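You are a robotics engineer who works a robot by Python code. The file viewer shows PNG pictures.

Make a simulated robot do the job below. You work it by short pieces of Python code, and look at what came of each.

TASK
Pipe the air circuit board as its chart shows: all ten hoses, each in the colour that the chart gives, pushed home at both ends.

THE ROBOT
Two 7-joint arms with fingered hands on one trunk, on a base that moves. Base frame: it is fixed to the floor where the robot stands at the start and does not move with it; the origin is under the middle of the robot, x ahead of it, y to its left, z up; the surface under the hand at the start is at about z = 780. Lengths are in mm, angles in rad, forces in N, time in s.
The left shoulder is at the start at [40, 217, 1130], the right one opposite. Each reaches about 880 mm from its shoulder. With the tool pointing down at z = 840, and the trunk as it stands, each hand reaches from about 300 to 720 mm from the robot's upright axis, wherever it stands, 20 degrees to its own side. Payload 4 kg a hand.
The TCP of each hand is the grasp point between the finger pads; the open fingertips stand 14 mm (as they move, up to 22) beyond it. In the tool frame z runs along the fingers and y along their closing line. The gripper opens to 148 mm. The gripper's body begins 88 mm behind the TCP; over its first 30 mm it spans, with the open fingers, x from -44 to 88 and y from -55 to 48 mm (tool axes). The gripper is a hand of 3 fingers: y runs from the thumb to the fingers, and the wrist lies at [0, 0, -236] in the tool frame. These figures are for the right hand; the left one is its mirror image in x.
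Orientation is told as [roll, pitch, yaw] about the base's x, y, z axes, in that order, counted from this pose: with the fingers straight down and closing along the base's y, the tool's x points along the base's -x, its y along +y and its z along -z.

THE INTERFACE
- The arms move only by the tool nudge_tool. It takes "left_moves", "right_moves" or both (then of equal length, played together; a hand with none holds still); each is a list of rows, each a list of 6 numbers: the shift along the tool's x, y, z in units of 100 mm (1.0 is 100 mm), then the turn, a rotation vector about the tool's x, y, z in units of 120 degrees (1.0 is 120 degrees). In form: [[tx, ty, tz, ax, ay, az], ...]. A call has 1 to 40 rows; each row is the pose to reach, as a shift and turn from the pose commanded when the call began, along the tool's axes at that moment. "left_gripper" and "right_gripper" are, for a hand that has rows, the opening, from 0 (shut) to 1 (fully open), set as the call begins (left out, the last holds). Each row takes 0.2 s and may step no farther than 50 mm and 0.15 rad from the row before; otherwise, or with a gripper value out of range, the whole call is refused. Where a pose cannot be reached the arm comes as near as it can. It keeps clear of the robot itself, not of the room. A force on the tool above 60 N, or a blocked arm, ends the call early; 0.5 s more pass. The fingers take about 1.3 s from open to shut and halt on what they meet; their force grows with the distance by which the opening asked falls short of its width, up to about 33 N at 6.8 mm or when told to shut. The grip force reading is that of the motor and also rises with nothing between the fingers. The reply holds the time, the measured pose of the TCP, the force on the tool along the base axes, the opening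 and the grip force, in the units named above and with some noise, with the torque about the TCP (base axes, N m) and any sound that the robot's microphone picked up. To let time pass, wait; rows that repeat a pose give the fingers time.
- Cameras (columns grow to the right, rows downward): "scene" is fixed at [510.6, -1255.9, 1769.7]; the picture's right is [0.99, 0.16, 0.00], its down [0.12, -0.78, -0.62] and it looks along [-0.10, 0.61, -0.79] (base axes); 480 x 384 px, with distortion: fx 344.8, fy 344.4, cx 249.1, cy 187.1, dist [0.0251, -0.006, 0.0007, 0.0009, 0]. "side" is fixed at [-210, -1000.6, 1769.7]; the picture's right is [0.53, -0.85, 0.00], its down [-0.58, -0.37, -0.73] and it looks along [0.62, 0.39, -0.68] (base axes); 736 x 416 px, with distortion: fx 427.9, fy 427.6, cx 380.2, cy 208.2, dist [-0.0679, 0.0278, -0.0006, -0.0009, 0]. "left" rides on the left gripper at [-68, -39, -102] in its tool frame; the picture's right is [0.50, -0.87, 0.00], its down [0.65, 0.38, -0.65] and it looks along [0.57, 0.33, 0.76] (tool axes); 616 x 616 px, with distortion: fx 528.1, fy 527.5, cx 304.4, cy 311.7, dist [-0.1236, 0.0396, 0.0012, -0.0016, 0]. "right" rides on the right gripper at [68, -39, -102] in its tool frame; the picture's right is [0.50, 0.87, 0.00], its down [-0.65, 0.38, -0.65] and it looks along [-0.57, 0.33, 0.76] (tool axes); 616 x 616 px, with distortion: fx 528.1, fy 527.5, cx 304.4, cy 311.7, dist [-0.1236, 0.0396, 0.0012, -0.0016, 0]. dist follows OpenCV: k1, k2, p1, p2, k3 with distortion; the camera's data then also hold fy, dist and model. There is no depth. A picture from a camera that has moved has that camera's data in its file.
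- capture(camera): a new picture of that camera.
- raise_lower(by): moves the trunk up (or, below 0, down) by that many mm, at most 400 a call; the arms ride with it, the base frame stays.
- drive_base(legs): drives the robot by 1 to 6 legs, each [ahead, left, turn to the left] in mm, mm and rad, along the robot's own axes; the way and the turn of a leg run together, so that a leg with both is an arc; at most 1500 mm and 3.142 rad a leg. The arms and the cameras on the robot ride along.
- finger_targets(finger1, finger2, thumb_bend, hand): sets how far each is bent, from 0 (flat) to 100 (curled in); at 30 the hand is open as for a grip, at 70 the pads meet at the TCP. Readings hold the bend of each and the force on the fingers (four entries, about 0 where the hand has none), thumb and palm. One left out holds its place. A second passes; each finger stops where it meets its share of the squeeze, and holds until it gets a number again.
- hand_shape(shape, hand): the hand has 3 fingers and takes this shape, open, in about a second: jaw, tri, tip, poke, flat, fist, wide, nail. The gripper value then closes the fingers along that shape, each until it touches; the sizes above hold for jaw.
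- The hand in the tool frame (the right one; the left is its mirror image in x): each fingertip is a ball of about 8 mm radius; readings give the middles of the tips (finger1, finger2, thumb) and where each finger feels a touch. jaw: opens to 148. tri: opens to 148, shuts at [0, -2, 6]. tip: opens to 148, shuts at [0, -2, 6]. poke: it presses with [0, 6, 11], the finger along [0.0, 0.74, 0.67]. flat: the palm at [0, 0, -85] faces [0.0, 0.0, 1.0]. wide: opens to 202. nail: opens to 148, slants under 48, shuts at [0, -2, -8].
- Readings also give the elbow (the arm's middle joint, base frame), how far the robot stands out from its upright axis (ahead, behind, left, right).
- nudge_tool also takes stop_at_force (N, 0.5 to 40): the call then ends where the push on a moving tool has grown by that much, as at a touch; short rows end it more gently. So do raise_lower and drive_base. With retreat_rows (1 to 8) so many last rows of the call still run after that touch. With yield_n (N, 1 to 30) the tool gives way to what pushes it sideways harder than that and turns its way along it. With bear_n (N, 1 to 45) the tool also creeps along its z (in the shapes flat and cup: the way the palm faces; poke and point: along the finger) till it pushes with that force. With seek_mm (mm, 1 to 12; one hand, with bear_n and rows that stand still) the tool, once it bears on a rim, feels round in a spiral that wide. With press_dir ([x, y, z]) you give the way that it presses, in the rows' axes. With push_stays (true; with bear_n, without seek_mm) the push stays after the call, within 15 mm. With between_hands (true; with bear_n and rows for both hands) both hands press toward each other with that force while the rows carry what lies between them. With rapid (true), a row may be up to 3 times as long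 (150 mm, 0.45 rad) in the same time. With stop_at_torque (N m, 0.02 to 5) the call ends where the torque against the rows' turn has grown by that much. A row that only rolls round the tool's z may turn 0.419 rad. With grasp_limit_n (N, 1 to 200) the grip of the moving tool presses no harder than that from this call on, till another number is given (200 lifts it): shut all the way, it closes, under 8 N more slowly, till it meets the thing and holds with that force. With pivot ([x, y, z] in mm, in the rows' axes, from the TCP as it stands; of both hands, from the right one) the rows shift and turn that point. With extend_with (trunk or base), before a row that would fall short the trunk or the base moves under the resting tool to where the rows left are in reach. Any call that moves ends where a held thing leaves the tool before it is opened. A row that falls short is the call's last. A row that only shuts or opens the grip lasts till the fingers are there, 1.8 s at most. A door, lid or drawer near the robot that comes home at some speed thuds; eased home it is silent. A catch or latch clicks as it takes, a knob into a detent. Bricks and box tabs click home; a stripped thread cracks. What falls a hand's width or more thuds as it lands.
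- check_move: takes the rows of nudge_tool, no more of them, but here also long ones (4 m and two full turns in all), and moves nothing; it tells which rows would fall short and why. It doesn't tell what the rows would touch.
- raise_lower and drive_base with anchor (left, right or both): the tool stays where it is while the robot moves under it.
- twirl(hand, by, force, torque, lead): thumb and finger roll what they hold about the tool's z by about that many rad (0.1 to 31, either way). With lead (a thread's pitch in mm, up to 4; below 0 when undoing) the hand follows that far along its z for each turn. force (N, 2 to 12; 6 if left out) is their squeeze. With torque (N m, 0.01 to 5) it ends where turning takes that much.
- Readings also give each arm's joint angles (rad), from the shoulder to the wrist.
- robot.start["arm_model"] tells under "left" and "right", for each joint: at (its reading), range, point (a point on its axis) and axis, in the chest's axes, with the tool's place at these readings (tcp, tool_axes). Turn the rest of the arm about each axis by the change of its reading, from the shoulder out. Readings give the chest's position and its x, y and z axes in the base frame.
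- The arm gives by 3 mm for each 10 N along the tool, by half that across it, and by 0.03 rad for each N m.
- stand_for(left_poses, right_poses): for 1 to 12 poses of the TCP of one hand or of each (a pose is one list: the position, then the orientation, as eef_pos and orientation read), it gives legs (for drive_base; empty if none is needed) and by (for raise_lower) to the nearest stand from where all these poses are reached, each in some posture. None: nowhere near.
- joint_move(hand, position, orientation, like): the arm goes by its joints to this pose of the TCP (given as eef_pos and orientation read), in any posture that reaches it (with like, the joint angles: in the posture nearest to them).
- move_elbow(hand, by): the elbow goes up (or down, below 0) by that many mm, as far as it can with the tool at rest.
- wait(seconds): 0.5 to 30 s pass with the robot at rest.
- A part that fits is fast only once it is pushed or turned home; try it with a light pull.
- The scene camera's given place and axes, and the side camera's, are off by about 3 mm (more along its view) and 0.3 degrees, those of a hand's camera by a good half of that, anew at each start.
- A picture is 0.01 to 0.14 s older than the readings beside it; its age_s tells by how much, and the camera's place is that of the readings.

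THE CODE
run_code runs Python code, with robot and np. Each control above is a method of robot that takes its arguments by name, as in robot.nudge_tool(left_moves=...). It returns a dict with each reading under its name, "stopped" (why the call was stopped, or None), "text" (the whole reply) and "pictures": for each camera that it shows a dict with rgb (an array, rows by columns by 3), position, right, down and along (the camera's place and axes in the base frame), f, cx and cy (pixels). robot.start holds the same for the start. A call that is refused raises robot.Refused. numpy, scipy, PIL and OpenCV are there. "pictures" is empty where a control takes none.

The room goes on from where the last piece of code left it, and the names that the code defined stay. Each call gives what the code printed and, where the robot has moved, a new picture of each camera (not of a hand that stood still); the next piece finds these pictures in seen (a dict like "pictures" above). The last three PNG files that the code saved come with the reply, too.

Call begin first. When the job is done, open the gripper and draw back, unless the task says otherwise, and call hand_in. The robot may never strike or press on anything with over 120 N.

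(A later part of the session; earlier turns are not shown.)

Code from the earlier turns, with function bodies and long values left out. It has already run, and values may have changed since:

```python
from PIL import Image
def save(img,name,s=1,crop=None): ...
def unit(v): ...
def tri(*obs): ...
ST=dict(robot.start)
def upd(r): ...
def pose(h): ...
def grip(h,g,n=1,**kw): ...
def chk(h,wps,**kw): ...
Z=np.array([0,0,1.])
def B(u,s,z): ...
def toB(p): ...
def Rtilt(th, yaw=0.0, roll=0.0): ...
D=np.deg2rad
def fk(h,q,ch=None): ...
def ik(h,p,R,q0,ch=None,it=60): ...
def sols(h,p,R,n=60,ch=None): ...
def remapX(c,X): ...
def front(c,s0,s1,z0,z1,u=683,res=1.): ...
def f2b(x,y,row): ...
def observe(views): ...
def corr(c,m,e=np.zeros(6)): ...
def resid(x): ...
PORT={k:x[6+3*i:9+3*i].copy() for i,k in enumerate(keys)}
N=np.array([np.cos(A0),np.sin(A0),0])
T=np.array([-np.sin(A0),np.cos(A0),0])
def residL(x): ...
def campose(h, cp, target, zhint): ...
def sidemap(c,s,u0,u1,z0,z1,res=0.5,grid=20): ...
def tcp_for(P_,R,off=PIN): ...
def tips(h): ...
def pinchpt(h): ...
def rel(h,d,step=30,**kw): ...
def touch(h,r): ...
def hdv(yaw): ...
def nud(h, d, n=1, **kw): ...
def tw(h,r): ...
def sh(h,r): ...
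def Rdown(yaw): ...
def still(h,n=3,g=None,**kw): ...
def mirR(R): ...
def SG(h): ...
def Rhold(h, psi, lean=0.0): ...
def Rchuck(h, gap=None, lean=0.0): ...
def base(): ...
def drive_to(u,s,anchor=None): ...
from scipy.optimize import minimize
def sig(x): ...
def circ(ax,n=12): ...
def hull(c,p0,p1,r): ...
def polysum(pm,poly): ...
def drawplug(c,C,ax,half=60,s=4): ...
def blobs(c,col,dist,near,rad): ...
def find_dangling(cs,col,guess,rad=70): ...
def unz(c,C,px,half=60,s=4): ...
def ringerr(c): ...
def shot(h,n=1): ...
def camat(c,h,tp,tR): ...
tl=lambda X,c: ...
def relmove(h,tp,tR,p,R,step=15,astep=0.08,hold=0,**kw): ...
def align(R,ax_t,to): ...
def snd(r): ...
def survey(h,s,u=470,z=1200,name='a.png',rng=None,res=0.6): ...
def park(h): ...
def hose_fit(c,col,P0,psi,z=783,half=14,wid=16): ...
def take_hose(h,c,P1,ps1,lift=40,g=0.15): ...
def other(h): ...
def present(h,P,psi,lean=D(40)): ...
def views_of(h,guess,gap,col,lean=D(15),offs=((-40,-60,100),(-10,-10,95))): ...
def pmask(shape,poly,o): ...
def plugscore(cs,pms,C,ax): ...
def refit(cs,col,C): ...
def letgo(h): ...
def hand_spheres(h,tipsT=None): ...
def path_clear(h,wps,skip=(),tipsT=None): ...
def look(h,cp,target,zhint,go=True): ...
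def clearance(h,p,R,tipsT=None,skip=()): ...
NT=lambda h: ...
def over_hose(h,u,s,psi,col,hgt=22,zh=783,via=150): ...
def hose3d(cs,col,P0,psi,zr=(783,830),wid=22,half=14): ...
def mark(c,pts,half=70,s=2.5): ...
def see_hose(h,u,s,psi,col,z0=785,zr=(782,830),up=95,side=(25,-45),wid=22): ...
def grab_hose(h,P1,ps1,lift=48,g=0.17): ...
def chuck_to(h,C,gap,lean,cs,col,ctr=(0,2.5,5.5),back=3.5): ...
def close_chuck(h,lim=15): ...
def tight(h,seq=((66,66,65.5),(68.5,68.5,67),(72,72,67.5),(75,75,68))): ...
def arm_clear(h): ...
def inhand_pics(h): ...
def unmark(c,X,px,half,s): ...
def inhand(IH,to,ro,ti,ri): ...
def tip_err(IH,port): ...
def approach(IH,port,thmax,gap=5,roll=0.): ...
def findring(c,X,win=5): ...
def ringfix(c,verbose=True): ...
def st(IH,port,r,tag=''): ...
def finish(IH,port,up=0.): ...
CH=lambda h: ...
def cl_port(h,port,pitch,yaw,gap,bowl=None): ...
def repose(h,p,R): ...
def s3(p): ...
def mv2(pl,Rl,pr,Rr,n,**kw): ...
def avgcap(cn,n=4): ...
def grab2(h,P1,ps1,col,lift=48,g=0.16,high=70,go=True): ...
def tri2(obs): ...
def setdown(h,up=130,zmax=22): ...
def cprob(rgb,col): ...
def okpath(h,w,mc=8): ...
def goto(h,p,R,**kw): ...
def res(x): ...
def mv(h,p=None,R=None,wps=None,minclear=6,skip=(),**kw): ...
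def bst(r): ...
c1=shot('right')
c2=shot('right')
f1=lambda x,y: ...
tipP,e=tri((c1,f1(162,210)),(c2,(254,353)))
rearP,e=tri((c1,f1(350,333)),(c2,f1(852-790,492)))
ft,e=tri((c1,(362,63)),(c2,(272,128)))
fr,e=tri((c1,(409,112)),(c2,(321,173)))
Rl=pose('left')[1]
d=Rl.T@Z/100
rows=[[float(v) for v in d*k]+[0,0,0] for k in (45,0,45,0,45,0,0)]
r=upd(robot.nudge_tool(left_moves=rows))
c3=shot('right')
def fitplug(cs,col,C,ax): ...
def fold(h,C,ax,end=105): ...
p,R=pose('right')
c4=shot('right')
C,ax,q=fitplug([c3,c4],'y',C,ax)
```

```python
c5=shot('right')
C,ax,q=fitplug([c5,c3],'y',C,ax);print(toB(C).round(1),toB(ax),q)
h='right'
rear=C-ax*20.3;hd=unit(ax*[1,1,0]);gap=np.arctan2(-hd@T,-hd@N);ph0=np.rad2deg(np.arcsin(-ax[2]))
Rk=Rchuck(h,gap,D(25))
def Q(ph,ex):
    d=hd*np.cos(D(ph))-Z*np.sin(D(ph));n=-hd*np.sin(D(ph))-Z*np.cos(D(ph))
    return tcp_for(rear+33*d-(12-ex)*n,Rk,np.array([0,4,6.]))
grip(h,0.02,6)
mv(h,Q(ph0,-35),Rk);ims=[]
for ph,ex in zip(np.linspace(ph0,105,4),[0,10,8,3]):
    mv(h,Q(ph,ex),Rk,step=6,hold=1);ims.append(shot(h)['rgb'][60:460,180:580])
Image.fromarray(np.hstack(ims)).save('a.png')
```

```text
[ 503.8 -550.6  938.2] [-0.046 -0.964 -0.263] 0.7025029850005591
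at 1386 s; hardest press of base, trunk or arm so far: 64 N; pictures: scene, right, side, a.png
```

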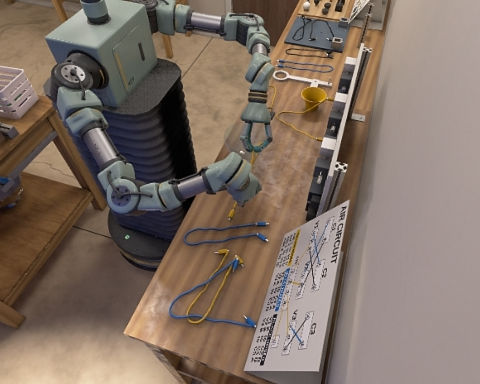

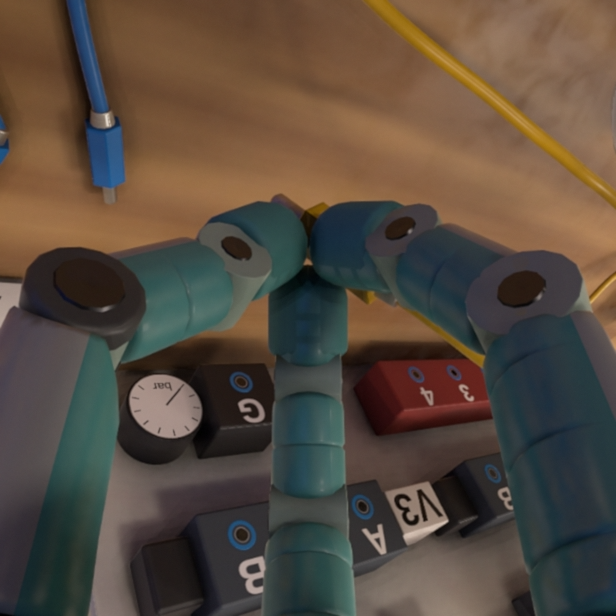

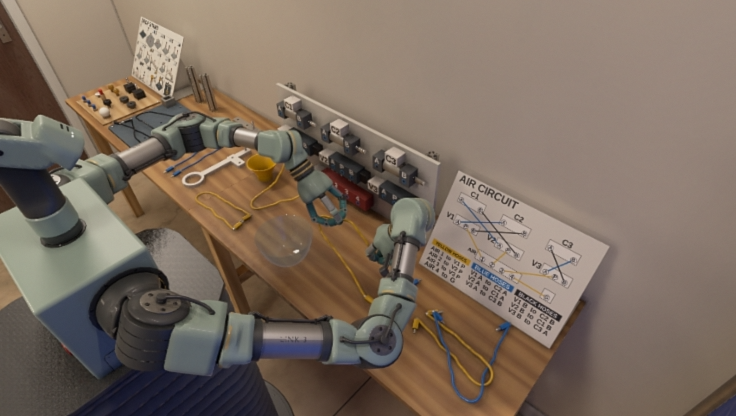

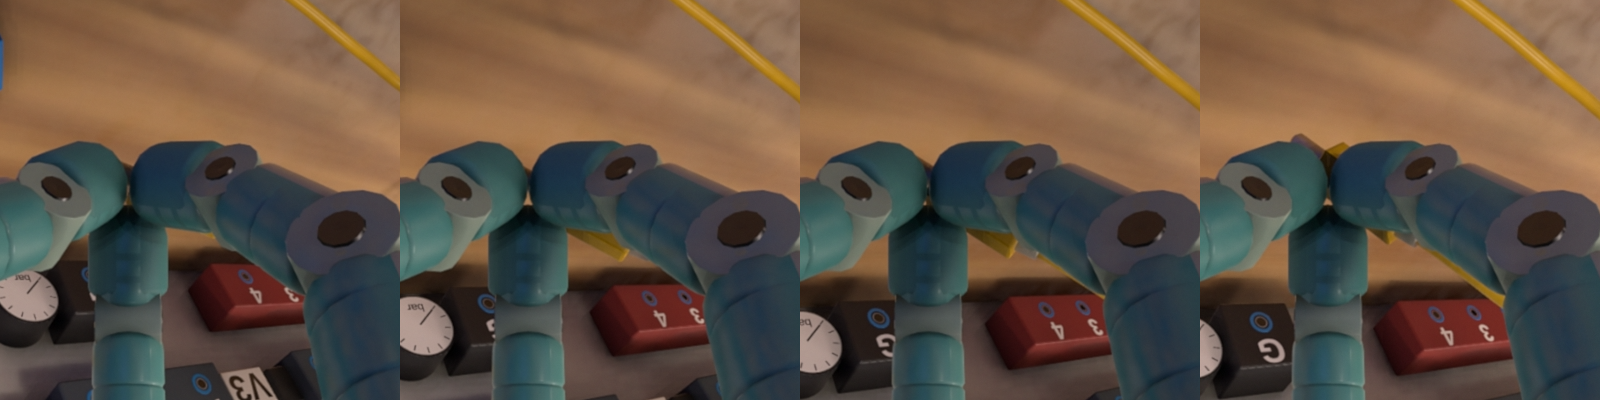

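```python
mv(h,Q(105,-60)+60*Z,Rk,step=15)
grip(h,1.0,6)
present('left',B(480,-430,1040),D(-80),D(15))
cs=[]
for p in (B(520,-640,1040),B(440,-600,1050)):
    mv(h,p,Rchuck(h,D(100),D(15)),hold=3);cs.append(shot(h))
Image.fromarray(np.hstack([c['rgb'] for c in cs])).save('a.png')
```

```text
at 1395 s; hardest press of base, trunk or arm so far: 64 N; pictures: scene, right, left, side, a.png
```

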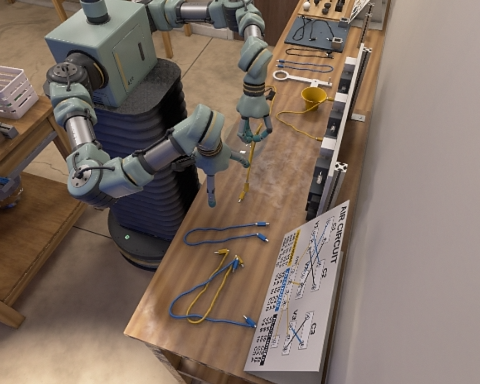

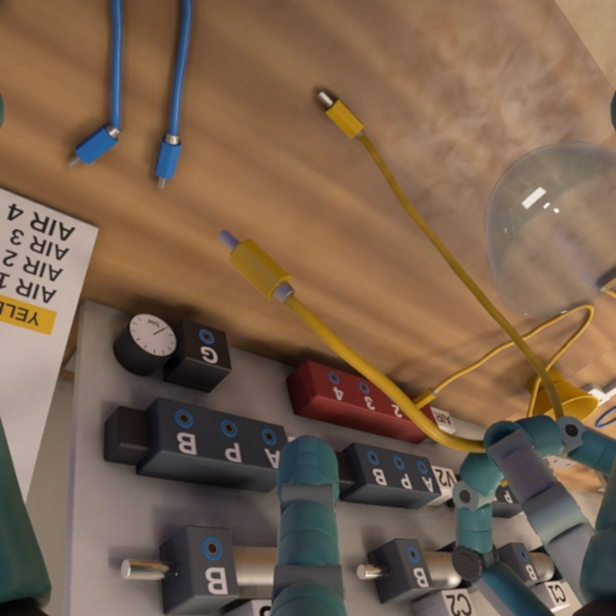

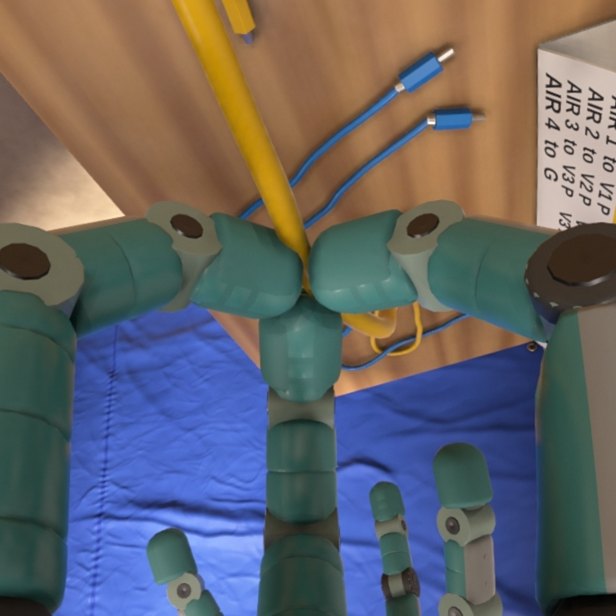

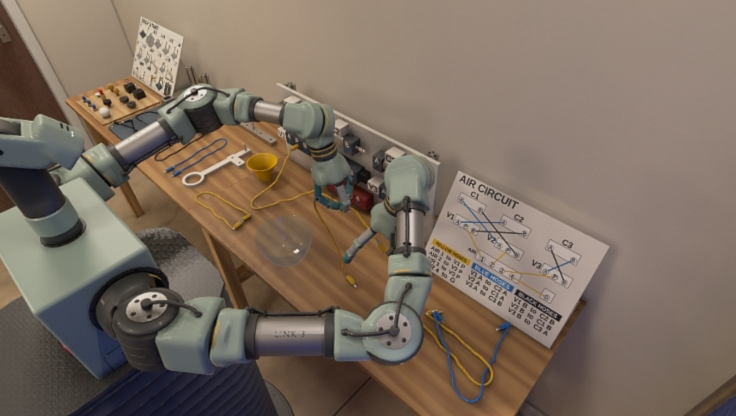

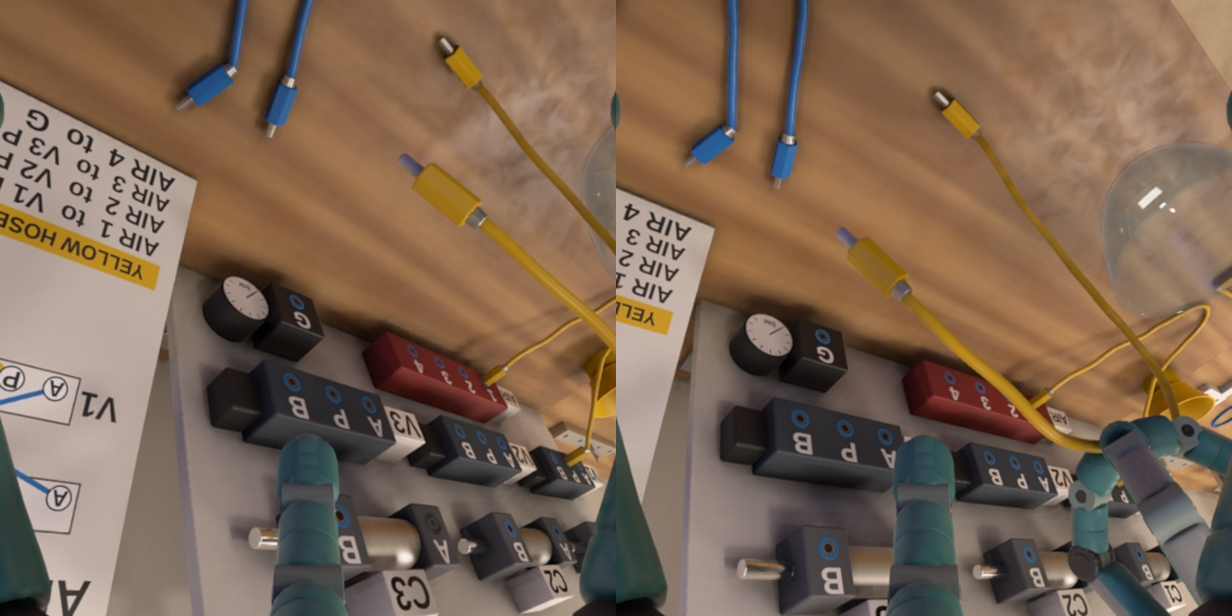

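```python
def plug_px(cs,col,t0,r0,t1,r1):
    tp_,e=tri((cs[0],t0),(cs[1],t1));rp_,e2=tri((cs[0],r0),(cs[1],r1));ax=unit(tp_-rp_)
    C,ax2,q=fitplug(cs,col,(tp_+rp_)/2-3*ax,ax);print('len',round(np.linalg.norm(tp_-rp_),1),toB(C).round(1),toB(ax),toB(ax2),round(q,2))
    return C,unit(ax+ax2)
C,ax=plug_px(cs,'y',(402,157),(483,222),(223,234),(289,296))
Image.fromarray(np.hstack([drawplug(c,C,ax,60,4) for c in cs])).save('b.png')
hd=unit(ax*[1,1,0]);gap=np.arctan2(-hd@T,-hd@N);print('gap',np.rad2deg(gap),'pitch',np.rad2deg(np.arcsin(-ax[2])))
tt=np.array([[18,10,7],[-18,10,7],[0,-22,7.]])
for ln in (-15,-10,-5,0,5,10):
    Rk=Rchuck(h,gap,D(ln));print(ln,round(np.rad2deg(np.arccos(Rk[:,2]@ax))),clearance(h,tcp_for(C-3.5*ax,Rk,np.array([0,1,5.5])),Rk,tt))
```

```text
len 46.7 [ 505.  -541.9  950.7] [ 0.157 -0.574 -0.804] [ 0.166 -0.521 -0.837] 0.69
gap 106.47632867608104 pitch 55.18233608134367
-15 20 ('hand', -6.3)
-10 25 ('hand', 14.2)
-5 30 ('hand', 25.0)
0 35 ('hand', 34.2)
5 40 ('hand', 41.3)
10 45 ('hand', 48.2)
at 1395 s; hardest press of base, trunk or arm so far: 64 N; pictures: b.png
```

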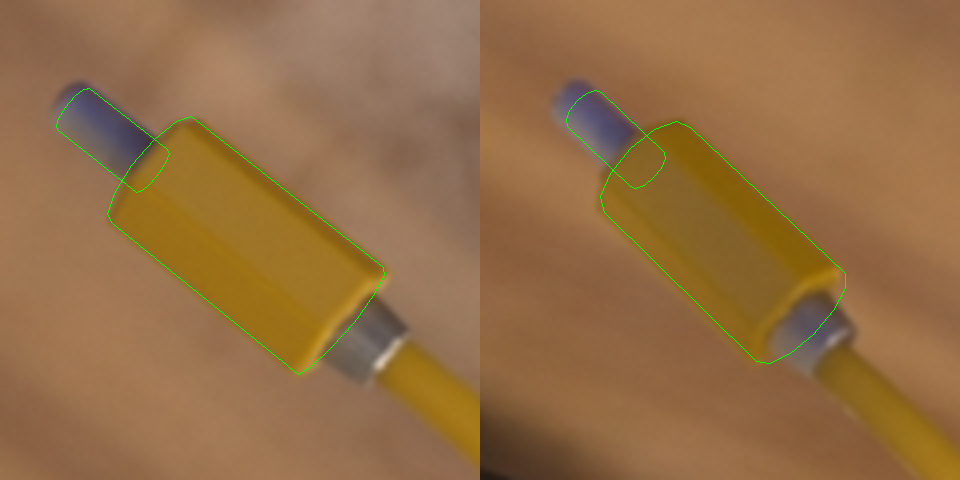

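```python
def chuck2(h,C,ax,Rk,col,ctr=(0,1.0,5.5),back=3.5,g=0.3):
    tgt=lambda C:tcp_for(C-back*ax,Rk,np.array(ctr))
    grip(h,g,5)
    mv(h,tgt(C)-45*Rk[:,2]-22*Rk[:,1],Rk,hold=1)
    mv(h,tgt(C)-8*Rk[:,2],Rk,step=10,hold=2)
    c=shot(h)
    pm=[cprob(c['rgb'],col)];d=unit(C-c['position']);e1=unit(np.cross(d,ax));e2=np.cross(d,e1)
    o=minimize(lambda x:-plugscore([c],pm,C+x[0]*e1+x[1]*e2,ax),[0,0],method='Nelder-Mead',options=dict(initial_simplex=[[0,0],[1.5,0],[0,1.5]],xatol=0.1,fatol=1e-3))
    print('near shift',o.x.round(1),round(-o.fun,2))
    if np.linalg.norm(o.x)<4.5 and -o.fun>0.3: C=C+o.x[0]*e1+o.x[1]*e2
    Image.fromarray(drawplug(c,C,ax,130,2)).save('c.png')
    relmove(h,c['tp'],c['tR'],tgt(C),Rk,step=5,hold=1)
    return C
Rk=Rchuck(h,gap,D(-7))
C=chuck2(h,C,ax,Rk,'y')
c=close_chuck(h,18)
```

```text
near shift [-0.8 -1.8] 0.62
[15.6, 15.8, 0.1, 0.0, 14.1, 0.1] [[12.0, 7.0, 5.4], [-9.8, 6.9, 5.2], [0.0, -11.3, 5.5]] ['right_touch: [[7.4, 3.4, 4.2], [-5.7, 4.3, 4.1], [-0.1, -5.7, 6.1]]']
at 1407 s; hardest press of base, trunk or arm so far: 64 N; pictures: scene, right, side, c.png, b.png
```

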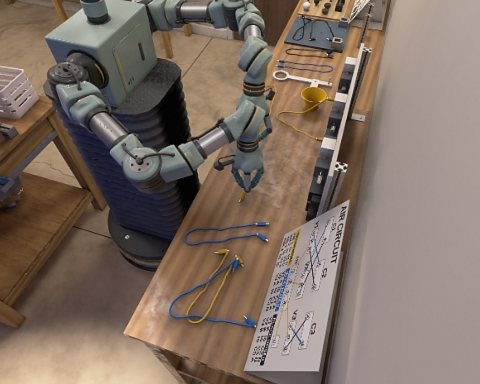

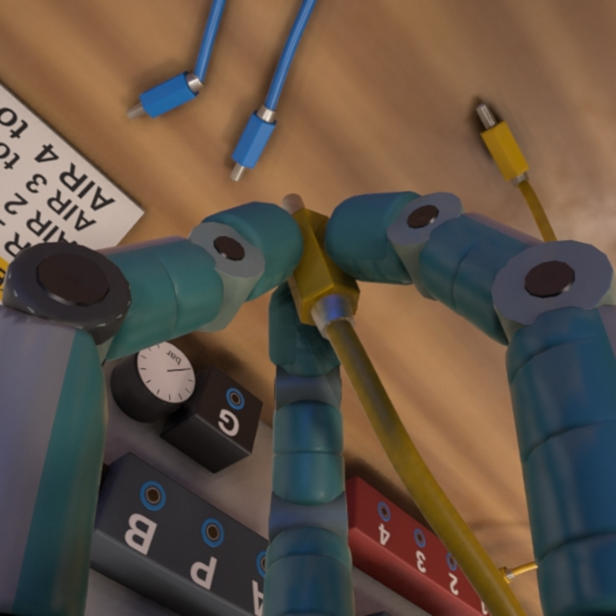

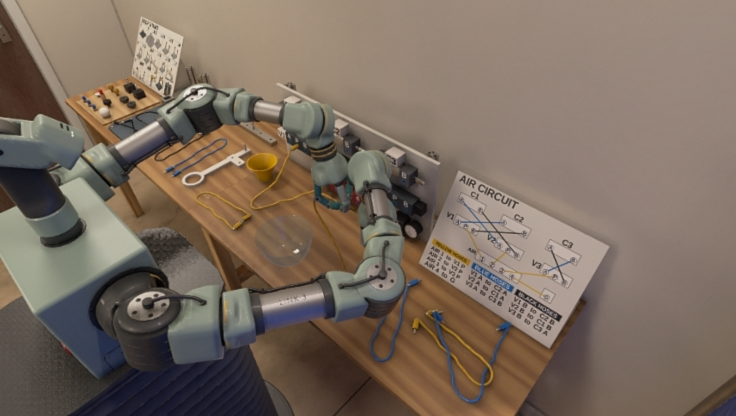

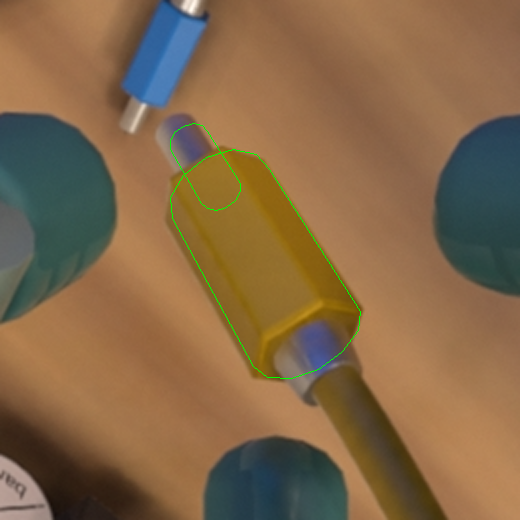

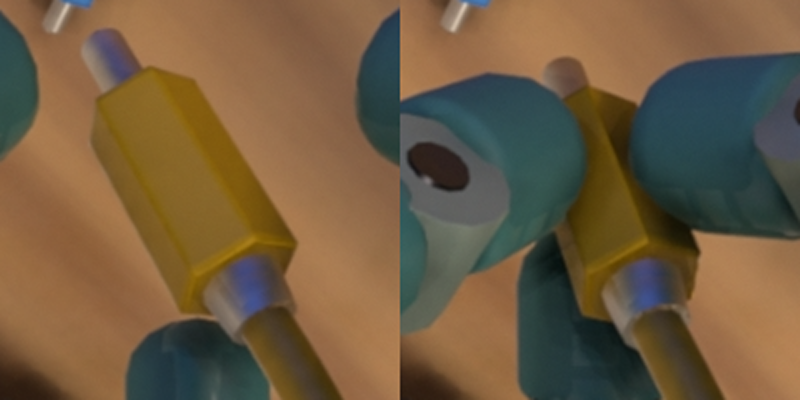

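```python
letgo('left')
mv('left',B(450,-230,1130),Rhold('left',D(-80),D(15)))
print(ST['right_finger forces'])
mv(h,B(520,-510,950),Rtilt(D(10)),step=20,astep=0.08)
mv(h,B(570,-470,900),Rtilt(D(50)),step=20,astep=0.08)
mv(h,B(605,-445,850),Rtilt(D(68)),step=15,astep=0.06)
arm_clear(h)
for cp in (B(560,-200,930),):
    ok=look('left',cp,pose(h)[0]+10*N,N)
```

```text
[16.3, 15.7, 0.1, 0.1, 15.1, 0.0]
wrist [ 387. -444.  938.] elbow [ 198. -651.  917.] {'table': 91, 'funnel': 485, 'bowl': 75, 'post1': 1111, 'post2': 1245, 'sock1': 1007, 'sock2': 1244} [0.632, 0.405, -0.951, 1.665, 0.052, -1.234, -1.66]
look tcp [ 595. -318.  891.] ('bowl', 4.1) every row is in reach
at 1425 s; hardest press of base, trunk or arm so far: 64 N; pictures: scene, right, left, side
```

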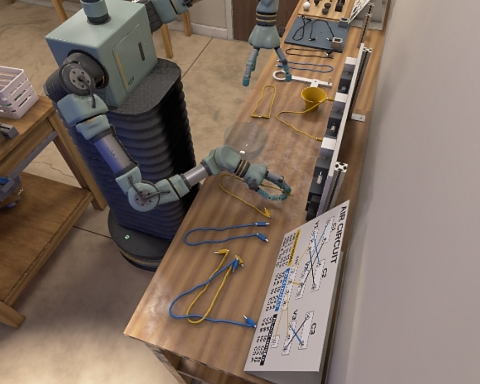

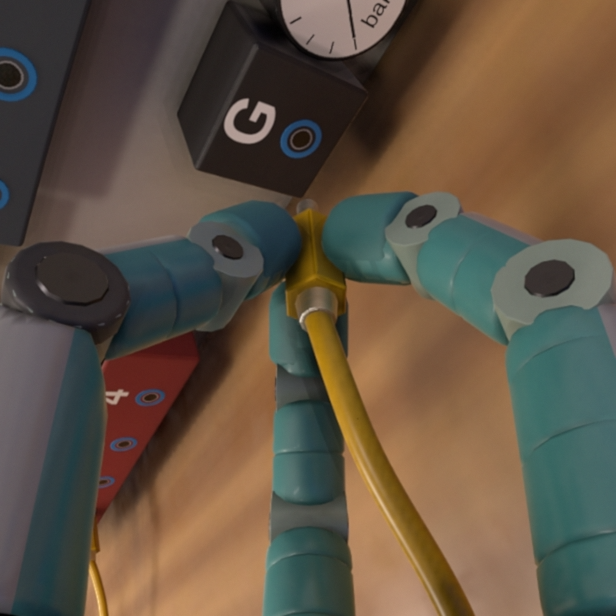

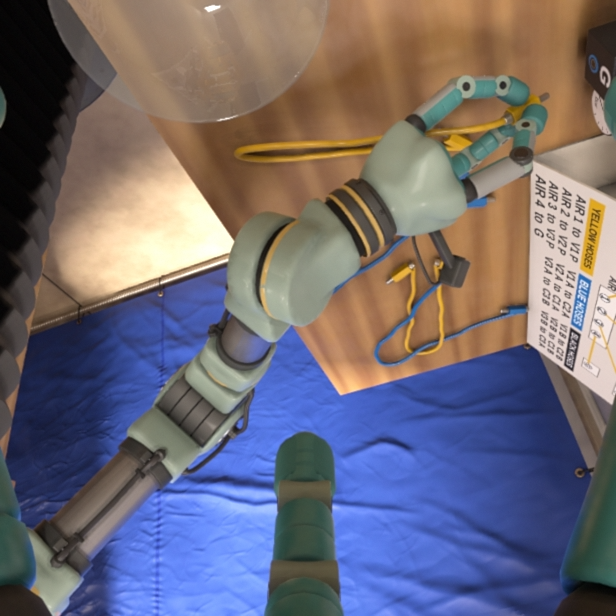

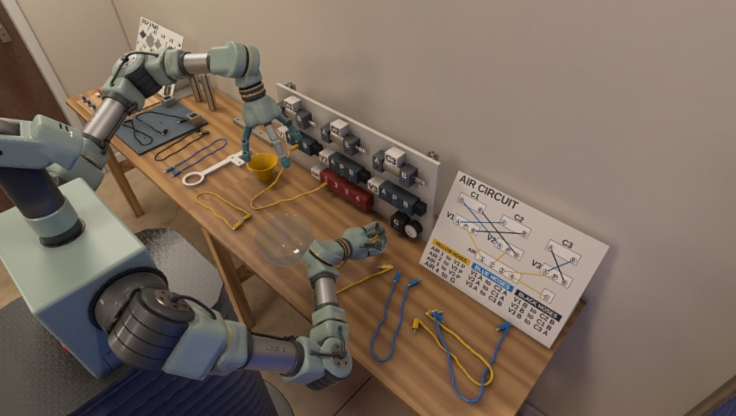

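```python
def observe(h,target,side=None,dist=245,mc=18,els=(18,28,38,50),azs=(12,25)):
    side=-SG(h) if side is None else side
    for el in els:
        for az in azs:
            cp=target+dist*(np.cos(D(el))*(side*T*np.cos(D(az))-N*np.sin(D(az)))+np.sin(D(el))*Z)
            for zh in (unit(N-0.35*Z),unit(N-Z),N,-Z):
                p,R=campose(h,cp,target,zh)
                if clearance(h,p,R)[1]<mc: continue
                if path_clear(h,[(p,R)])[1]<10: continue
                q,okk=ik(h,p,R,ST[h+'_joint angles'])
                if not okk or q[5]>-0.45 or q[3]>2.42: continue
                if 'every row' in chk(h,[(p,R)]).split('\n')[0]:
                    mv(h,p,R);print('observer el',el,'az',az,toB(p).round());arm_clear(h);upd(robot.wait(seconds=0.5));return True
    print('no observer pose');return False
observe('left',pose(h)[0]+10*N)
IH=inhand_pics(h)
```

```text
observer el 18 az 12 [ 593. -335.  878.]
wrist [ 569. -215. 1078.] elbow [ 333.  -60. 1121.] {'table': 253, 'funnel': 273, 'bowl': 174, 'post1': 776, 'post2': 900, 'sock1': 697, 'sock2': 912} [1.379, 0.185, -1.536, 0.894, 2.128, -1.215, -1.491]
at 1431 s; hardest press of base, trunk or arm so far: 64 N; pictures: scene, left, side, a.png
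```

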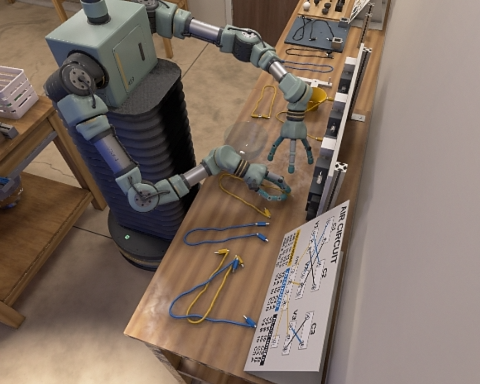

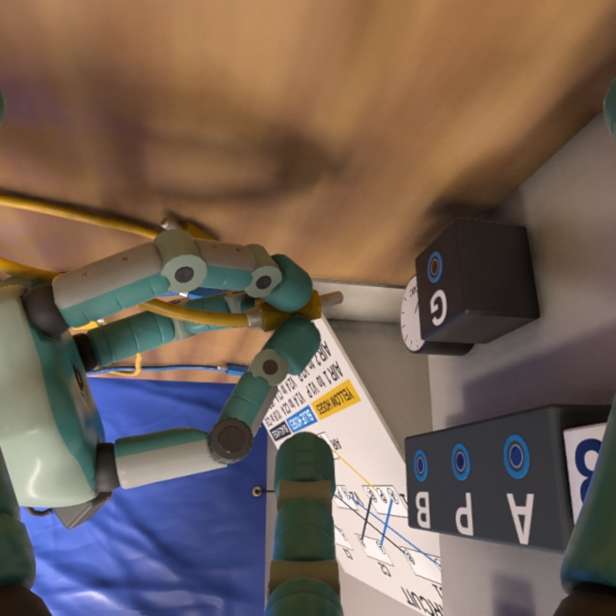

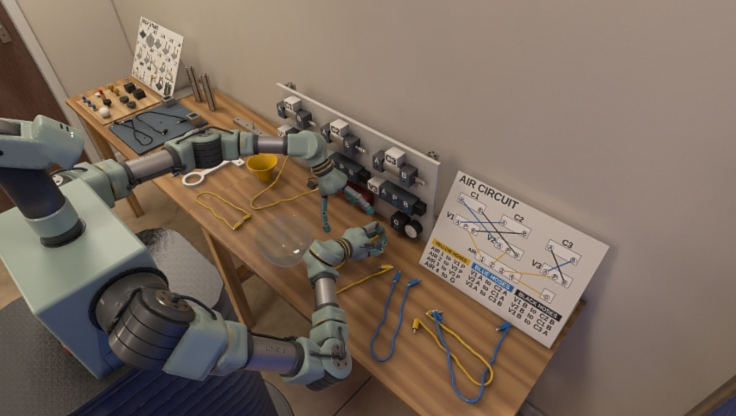

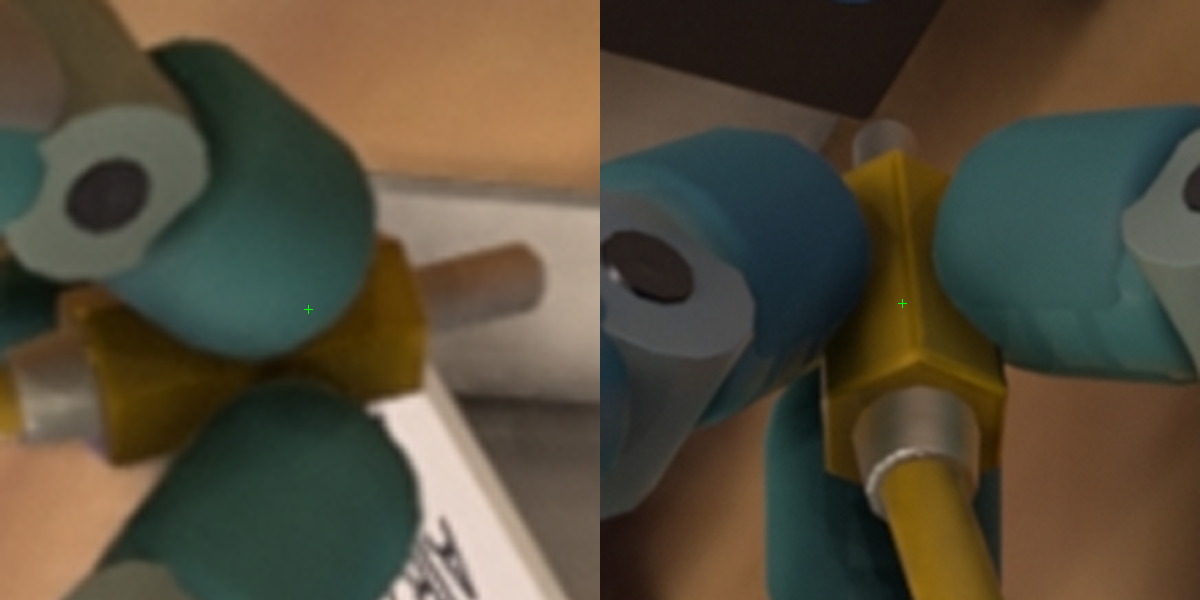

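```python
inhand(IH,(540,272),(17,397),(884,143),(915,490))
approach(IH,'G',D(78))
```

```text
left ['V3A', 'V3P', 'V3B', 'G'] shift [ 0.4 -0.6 -0.6] rms 0.25
  right ['A3', 'A4', 'G'] shift [-0.3 -0.6  0.2] rms 0.3
tip [ 1.5 -0.9 33. ] rear [  0.8   2.2 -14. ] len 47.1 err 0.17 0.38 ax [ 0.015 -0.066  0.998]
plug pitch down 8.2 clear ('table', 17.6) ('board', 3.1)
  right ['A3', 'A4', 'G'] shift [ 0.3  0.  -1. ] rms 0.25
tip-port [-5.8  0.5 -0. ]
wrist [ 415. -446.  875.] elbow [ 201. -628.  914.] {'table': 50, 'funnel': 474, 'bowl': 59, 'post1': 1106, 'post2': 1241, 'sock1': 1000, 'sock2': 1239} [0.635, 0.34, -0.979, 1.374, -0.384, -0.906, -1.478]
at 1436 s; hardest press of base, trunk or arm so far: 64 N; pictures: scene, right, side, a.png
```

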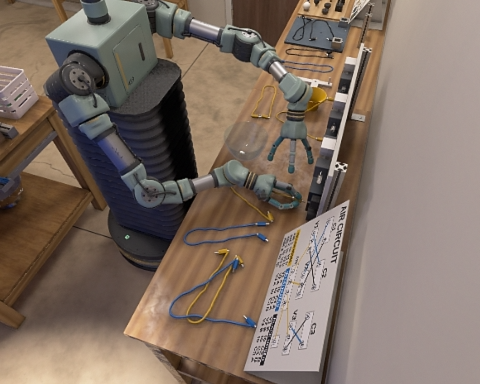

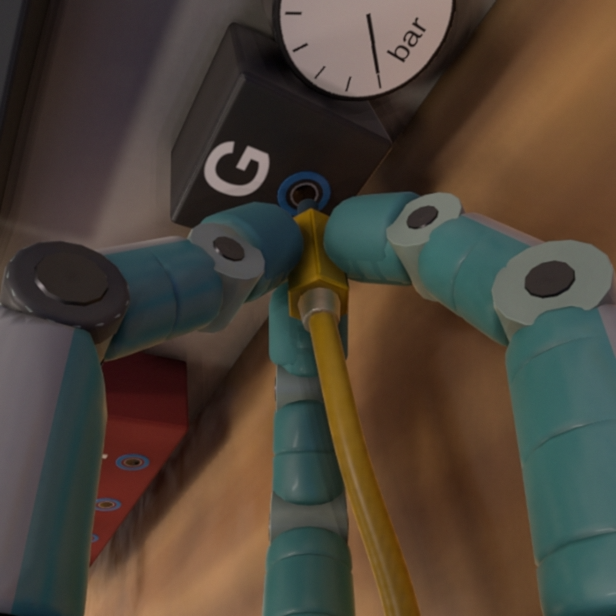

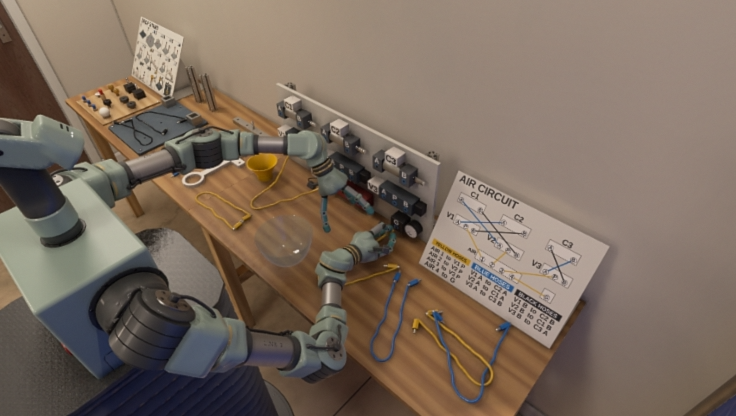

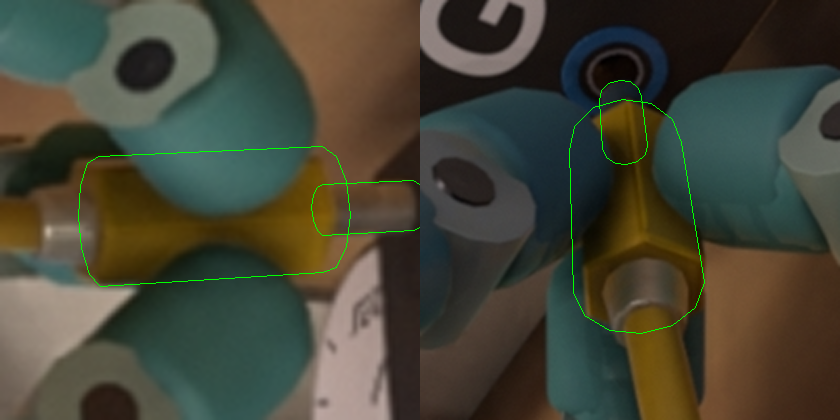

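```python
def push(IH,port,fmax=22):
    h=IH['h'];e=IH['e']
    p,R=pose(h);IH['bias']=toB(p+R@IH['tip'])-toB(PORT[port])-e
    dist=3-e[0]
    r=nud(h,dist*N-Z*0.3*np.sin(IH['drop'])*3,5,stop_at_force=5);d,F=st(IH,port,r,'enter')
    if r['stopped'] and d[0]<1.5: print('hit the face');return False
    low=33*np.sin(IH['drop'])
    if low>0.8:
        for k in range(2):
            r=nud(h,1.5*N-Z*low/2,2);d,F=st(IH,port,r,'level')
    for k in range(11):
        side=np.array([0,np.clip(F[1]*0.08,-.4,.4),np.clip((F[2]-0)*0.08,-.4,.4)])
        side[np.abs(F)<2.5]=0
        r=nud(h,1.8*N+side[1]*T+side[2]*Z,1);d,F=st(IH,port,r,'push')
        if 'snap' in str(r.get('heard','')): return True
        if F[0]<-fmax or d[0]>19: break
    return False
ok=push(IH,'G');print(ok)
def look2(IH):
    h=IH['h'];co=shot(other(h));ci=shot(h);Cn=ci['tp']+ci['tR']@np.array([0,1.5,16.])
    Image.fromarray(np.hstack([mark(co,[Cn],75,4)[:600,:600],mark(ci,[Cn],100,3)])).save('a.png')
look2(IH)
```

```text
enter [2.9 0.8 2.1] F [-1.5  0.  -0.7] ff [16.5, 16.5, 15.6]  
level [ 3.2  1.  -0.9] F [-2.8 -0.7  1.8] ff [16.3, 16.3, 17.3]  
level [ 5.5  0.6 -2.6] F [-2.8  0.3  2.7] ff [15.8, 15.8, 18.6]  
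push [ 5.6  0.1 -2.1] F [-5.5  1.   3.7] ff [16.1, 16.2, 18.7]  
push [ 7.6  0.9 -2. ] F [-7.1  1.2  2.9] ff [16.4, 16.9, 18.7]  
push [ 9.6  0.7 -0.6] F [-8.7 -1.3  1.8] ff [16.6, 17.1, 17.9]  
push [ 8.9  1.3 -0.9] F [-10.9   0.2   2.3] ff [17.1, 17.0, 18.5]  
push [12.8  1.6 -1.2] F [-9.7 -0.4  4. ] ff [17.4, 16.9, 19.3]  
push [13.2  1.2 -2. ] F [-9.9 -1.2  3.1] ff [17.9, 17.1, 19.4] snap 
True
at 1445 s; hardest press of base, trunk or arm so far: 64 N; pictures: scene, right, side, a.png
```

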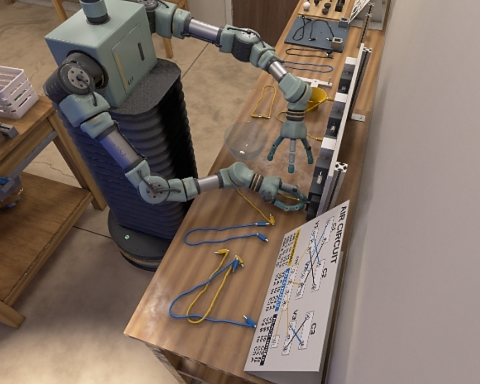

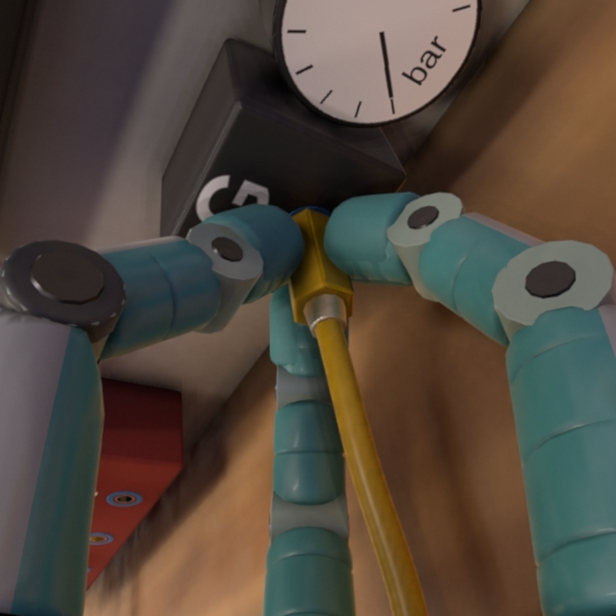

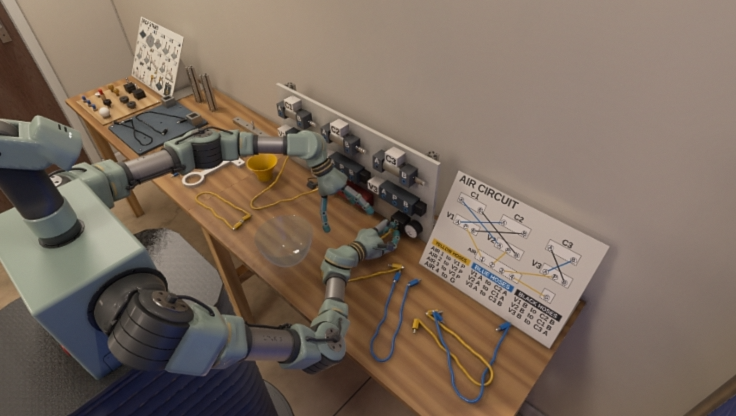

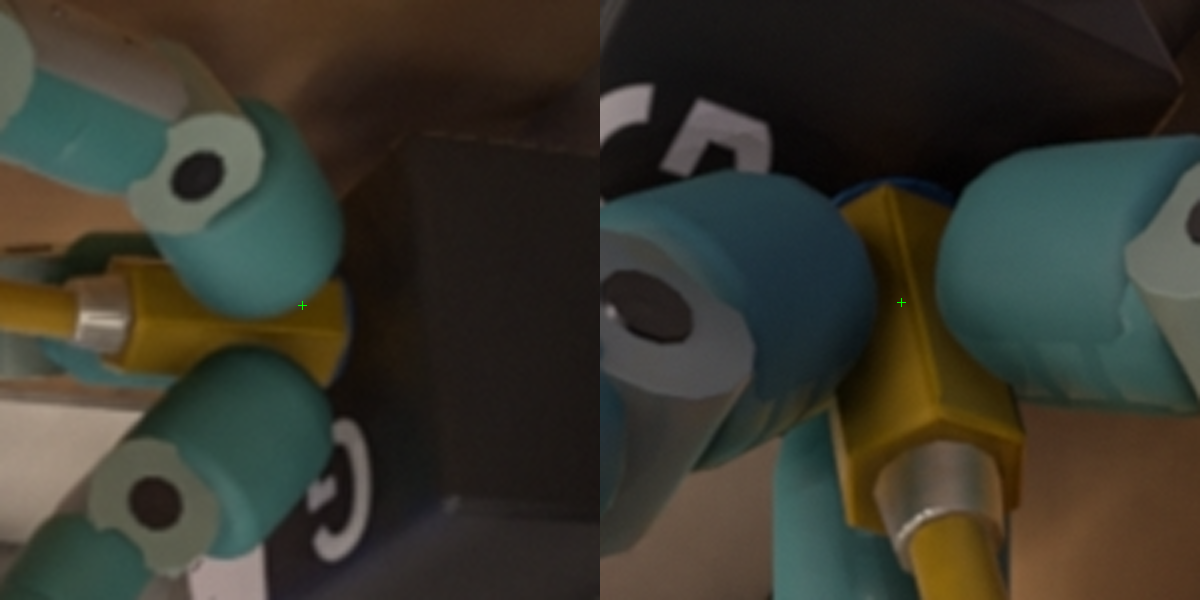

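```python
ok=finish(IH,'G',up=1.5)
if ok:
    p,R=pose(h)
    mv(h,B(540,-480,1010),Rtilt(D(45)),step=15,astep=0.06)
    goto('left',B(450,-120,1080),Rtilt(D(35)))
    c=survey('right',-450,u=470,z=1220,rng=(-750,-150),res=0.55)
```

```text
unload [13.   1.7 -1.4] F [ 0.7 -0.5 -1.3] ff [17.5, 17.1, 14.7]  
pull [12.5  1.7 -1.2] F [ 4.3 -0.4 -0.4] ff [16.8, 16.4, 14.8]  
HELD
at 1467 s; hardest press of base, trunk or arm so far: 64 N; pictures: scene, right, left, side, a.png
```

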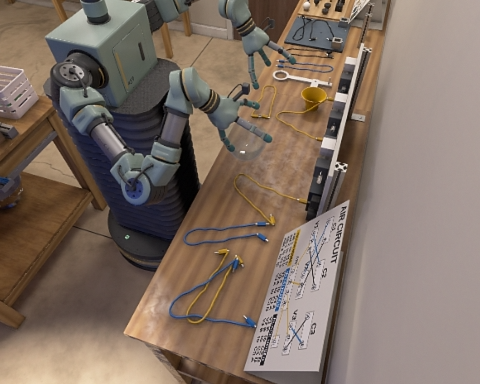

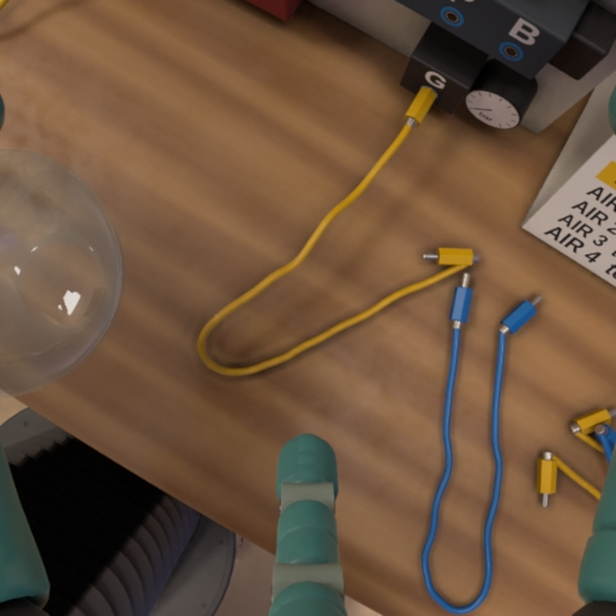

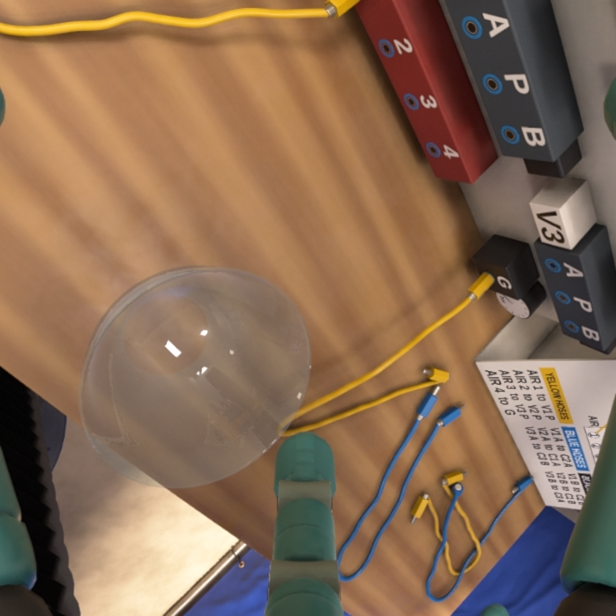

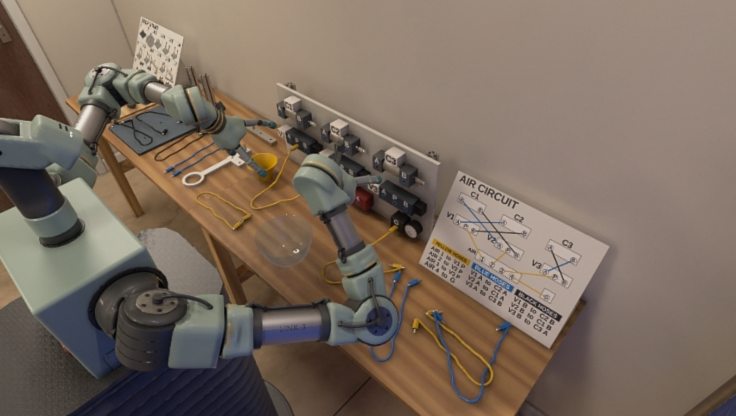

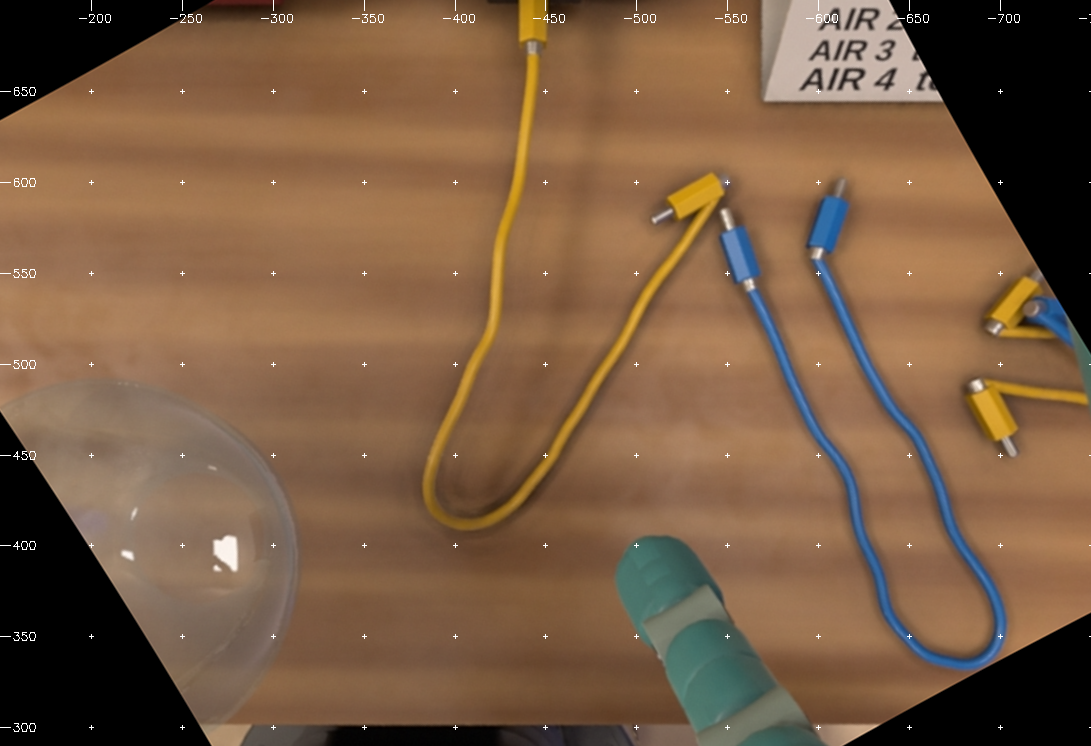

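```python
goto('right',B(470,-480,960),Rhold('right',D(-30)))
P1,ps1,pit,q=see_hose('right',478,-473,D(-30),'y',z0=786,zr=(782,815),wid=14)
if q>0.4:
    ok=grab2('right',P1,ps1,'y',lift=56,g=0.16,high=80)
```

```text
Traceback (most recent call last):
  File "code172", line 3, in <module>
    P1,ps1,pit,q=see_hose('right',478,-473,D(-30),'y',z0=786,zr=(782,815),wid=14)
                 ~~~~~~~~^^^^^^^^^^^^^^^^^^^^^^^^^^^^^^^^^^^^^^^^^^^^^^^^^^^^^^^^
  File "code67", line 12, in see_hose
    mv(h,p,Rg,hold=2);cs.append(shot(h))
    ~~^^^^^^^^^^^^^^^
  File "code151", line 6, in mv
    assert w[1]>=minclear,('too close',h,w)
           ^^^^^^^^^^^^^^
AssertionError: ('too close', 'right', ('bowl', -6.0))
at 1479 s; hardest press of base, trunk or arm so far: 64 N; pictures: scene, right, side
```

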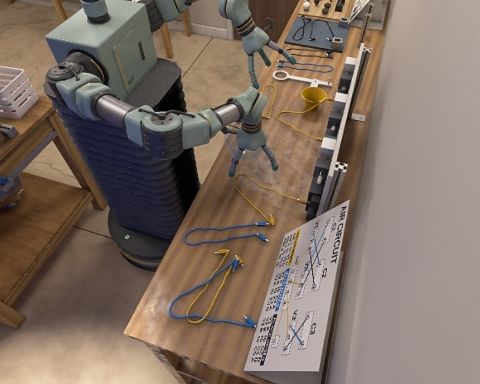

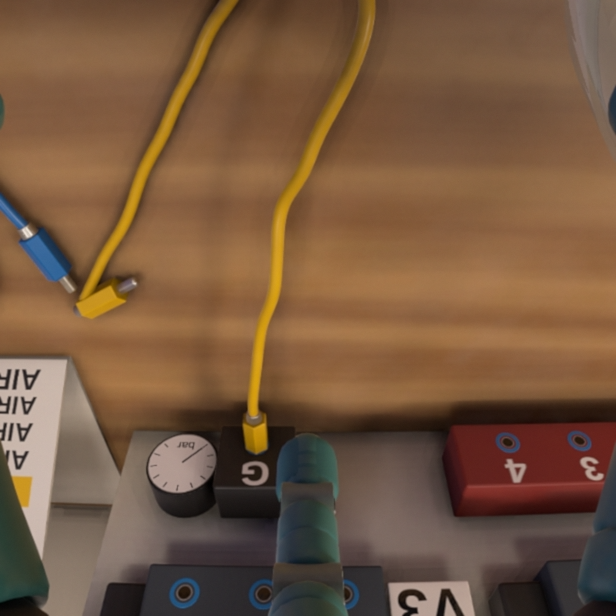

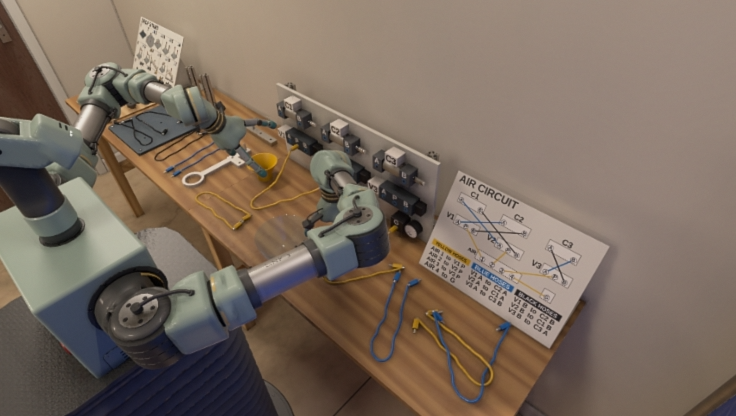

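```python
P1,ps1,pit,q=see_hose('right',478,-473,D(-30),'y',z0=786,zr=(782,815),wid=14,up=120,side=(5,-60))
if q>0.4:
    ok=grab2('right',P1,ps1,'y',lift=56,g=0.16,high=90)
```

```text
hose [ 478.8 -471.6  783.7] psi -30 pitch -2 q 0.53
fine [ 0.2  0.3 -0. ] 0.82
shut w 4.1 [73.0, 73.0, 62.0] z 781.0
lifted w 3.5 None []
at 1494 s; hardest press of base, trunk or arm so far: 64 N; pictures: scene, right, side, a.png, b.png
```

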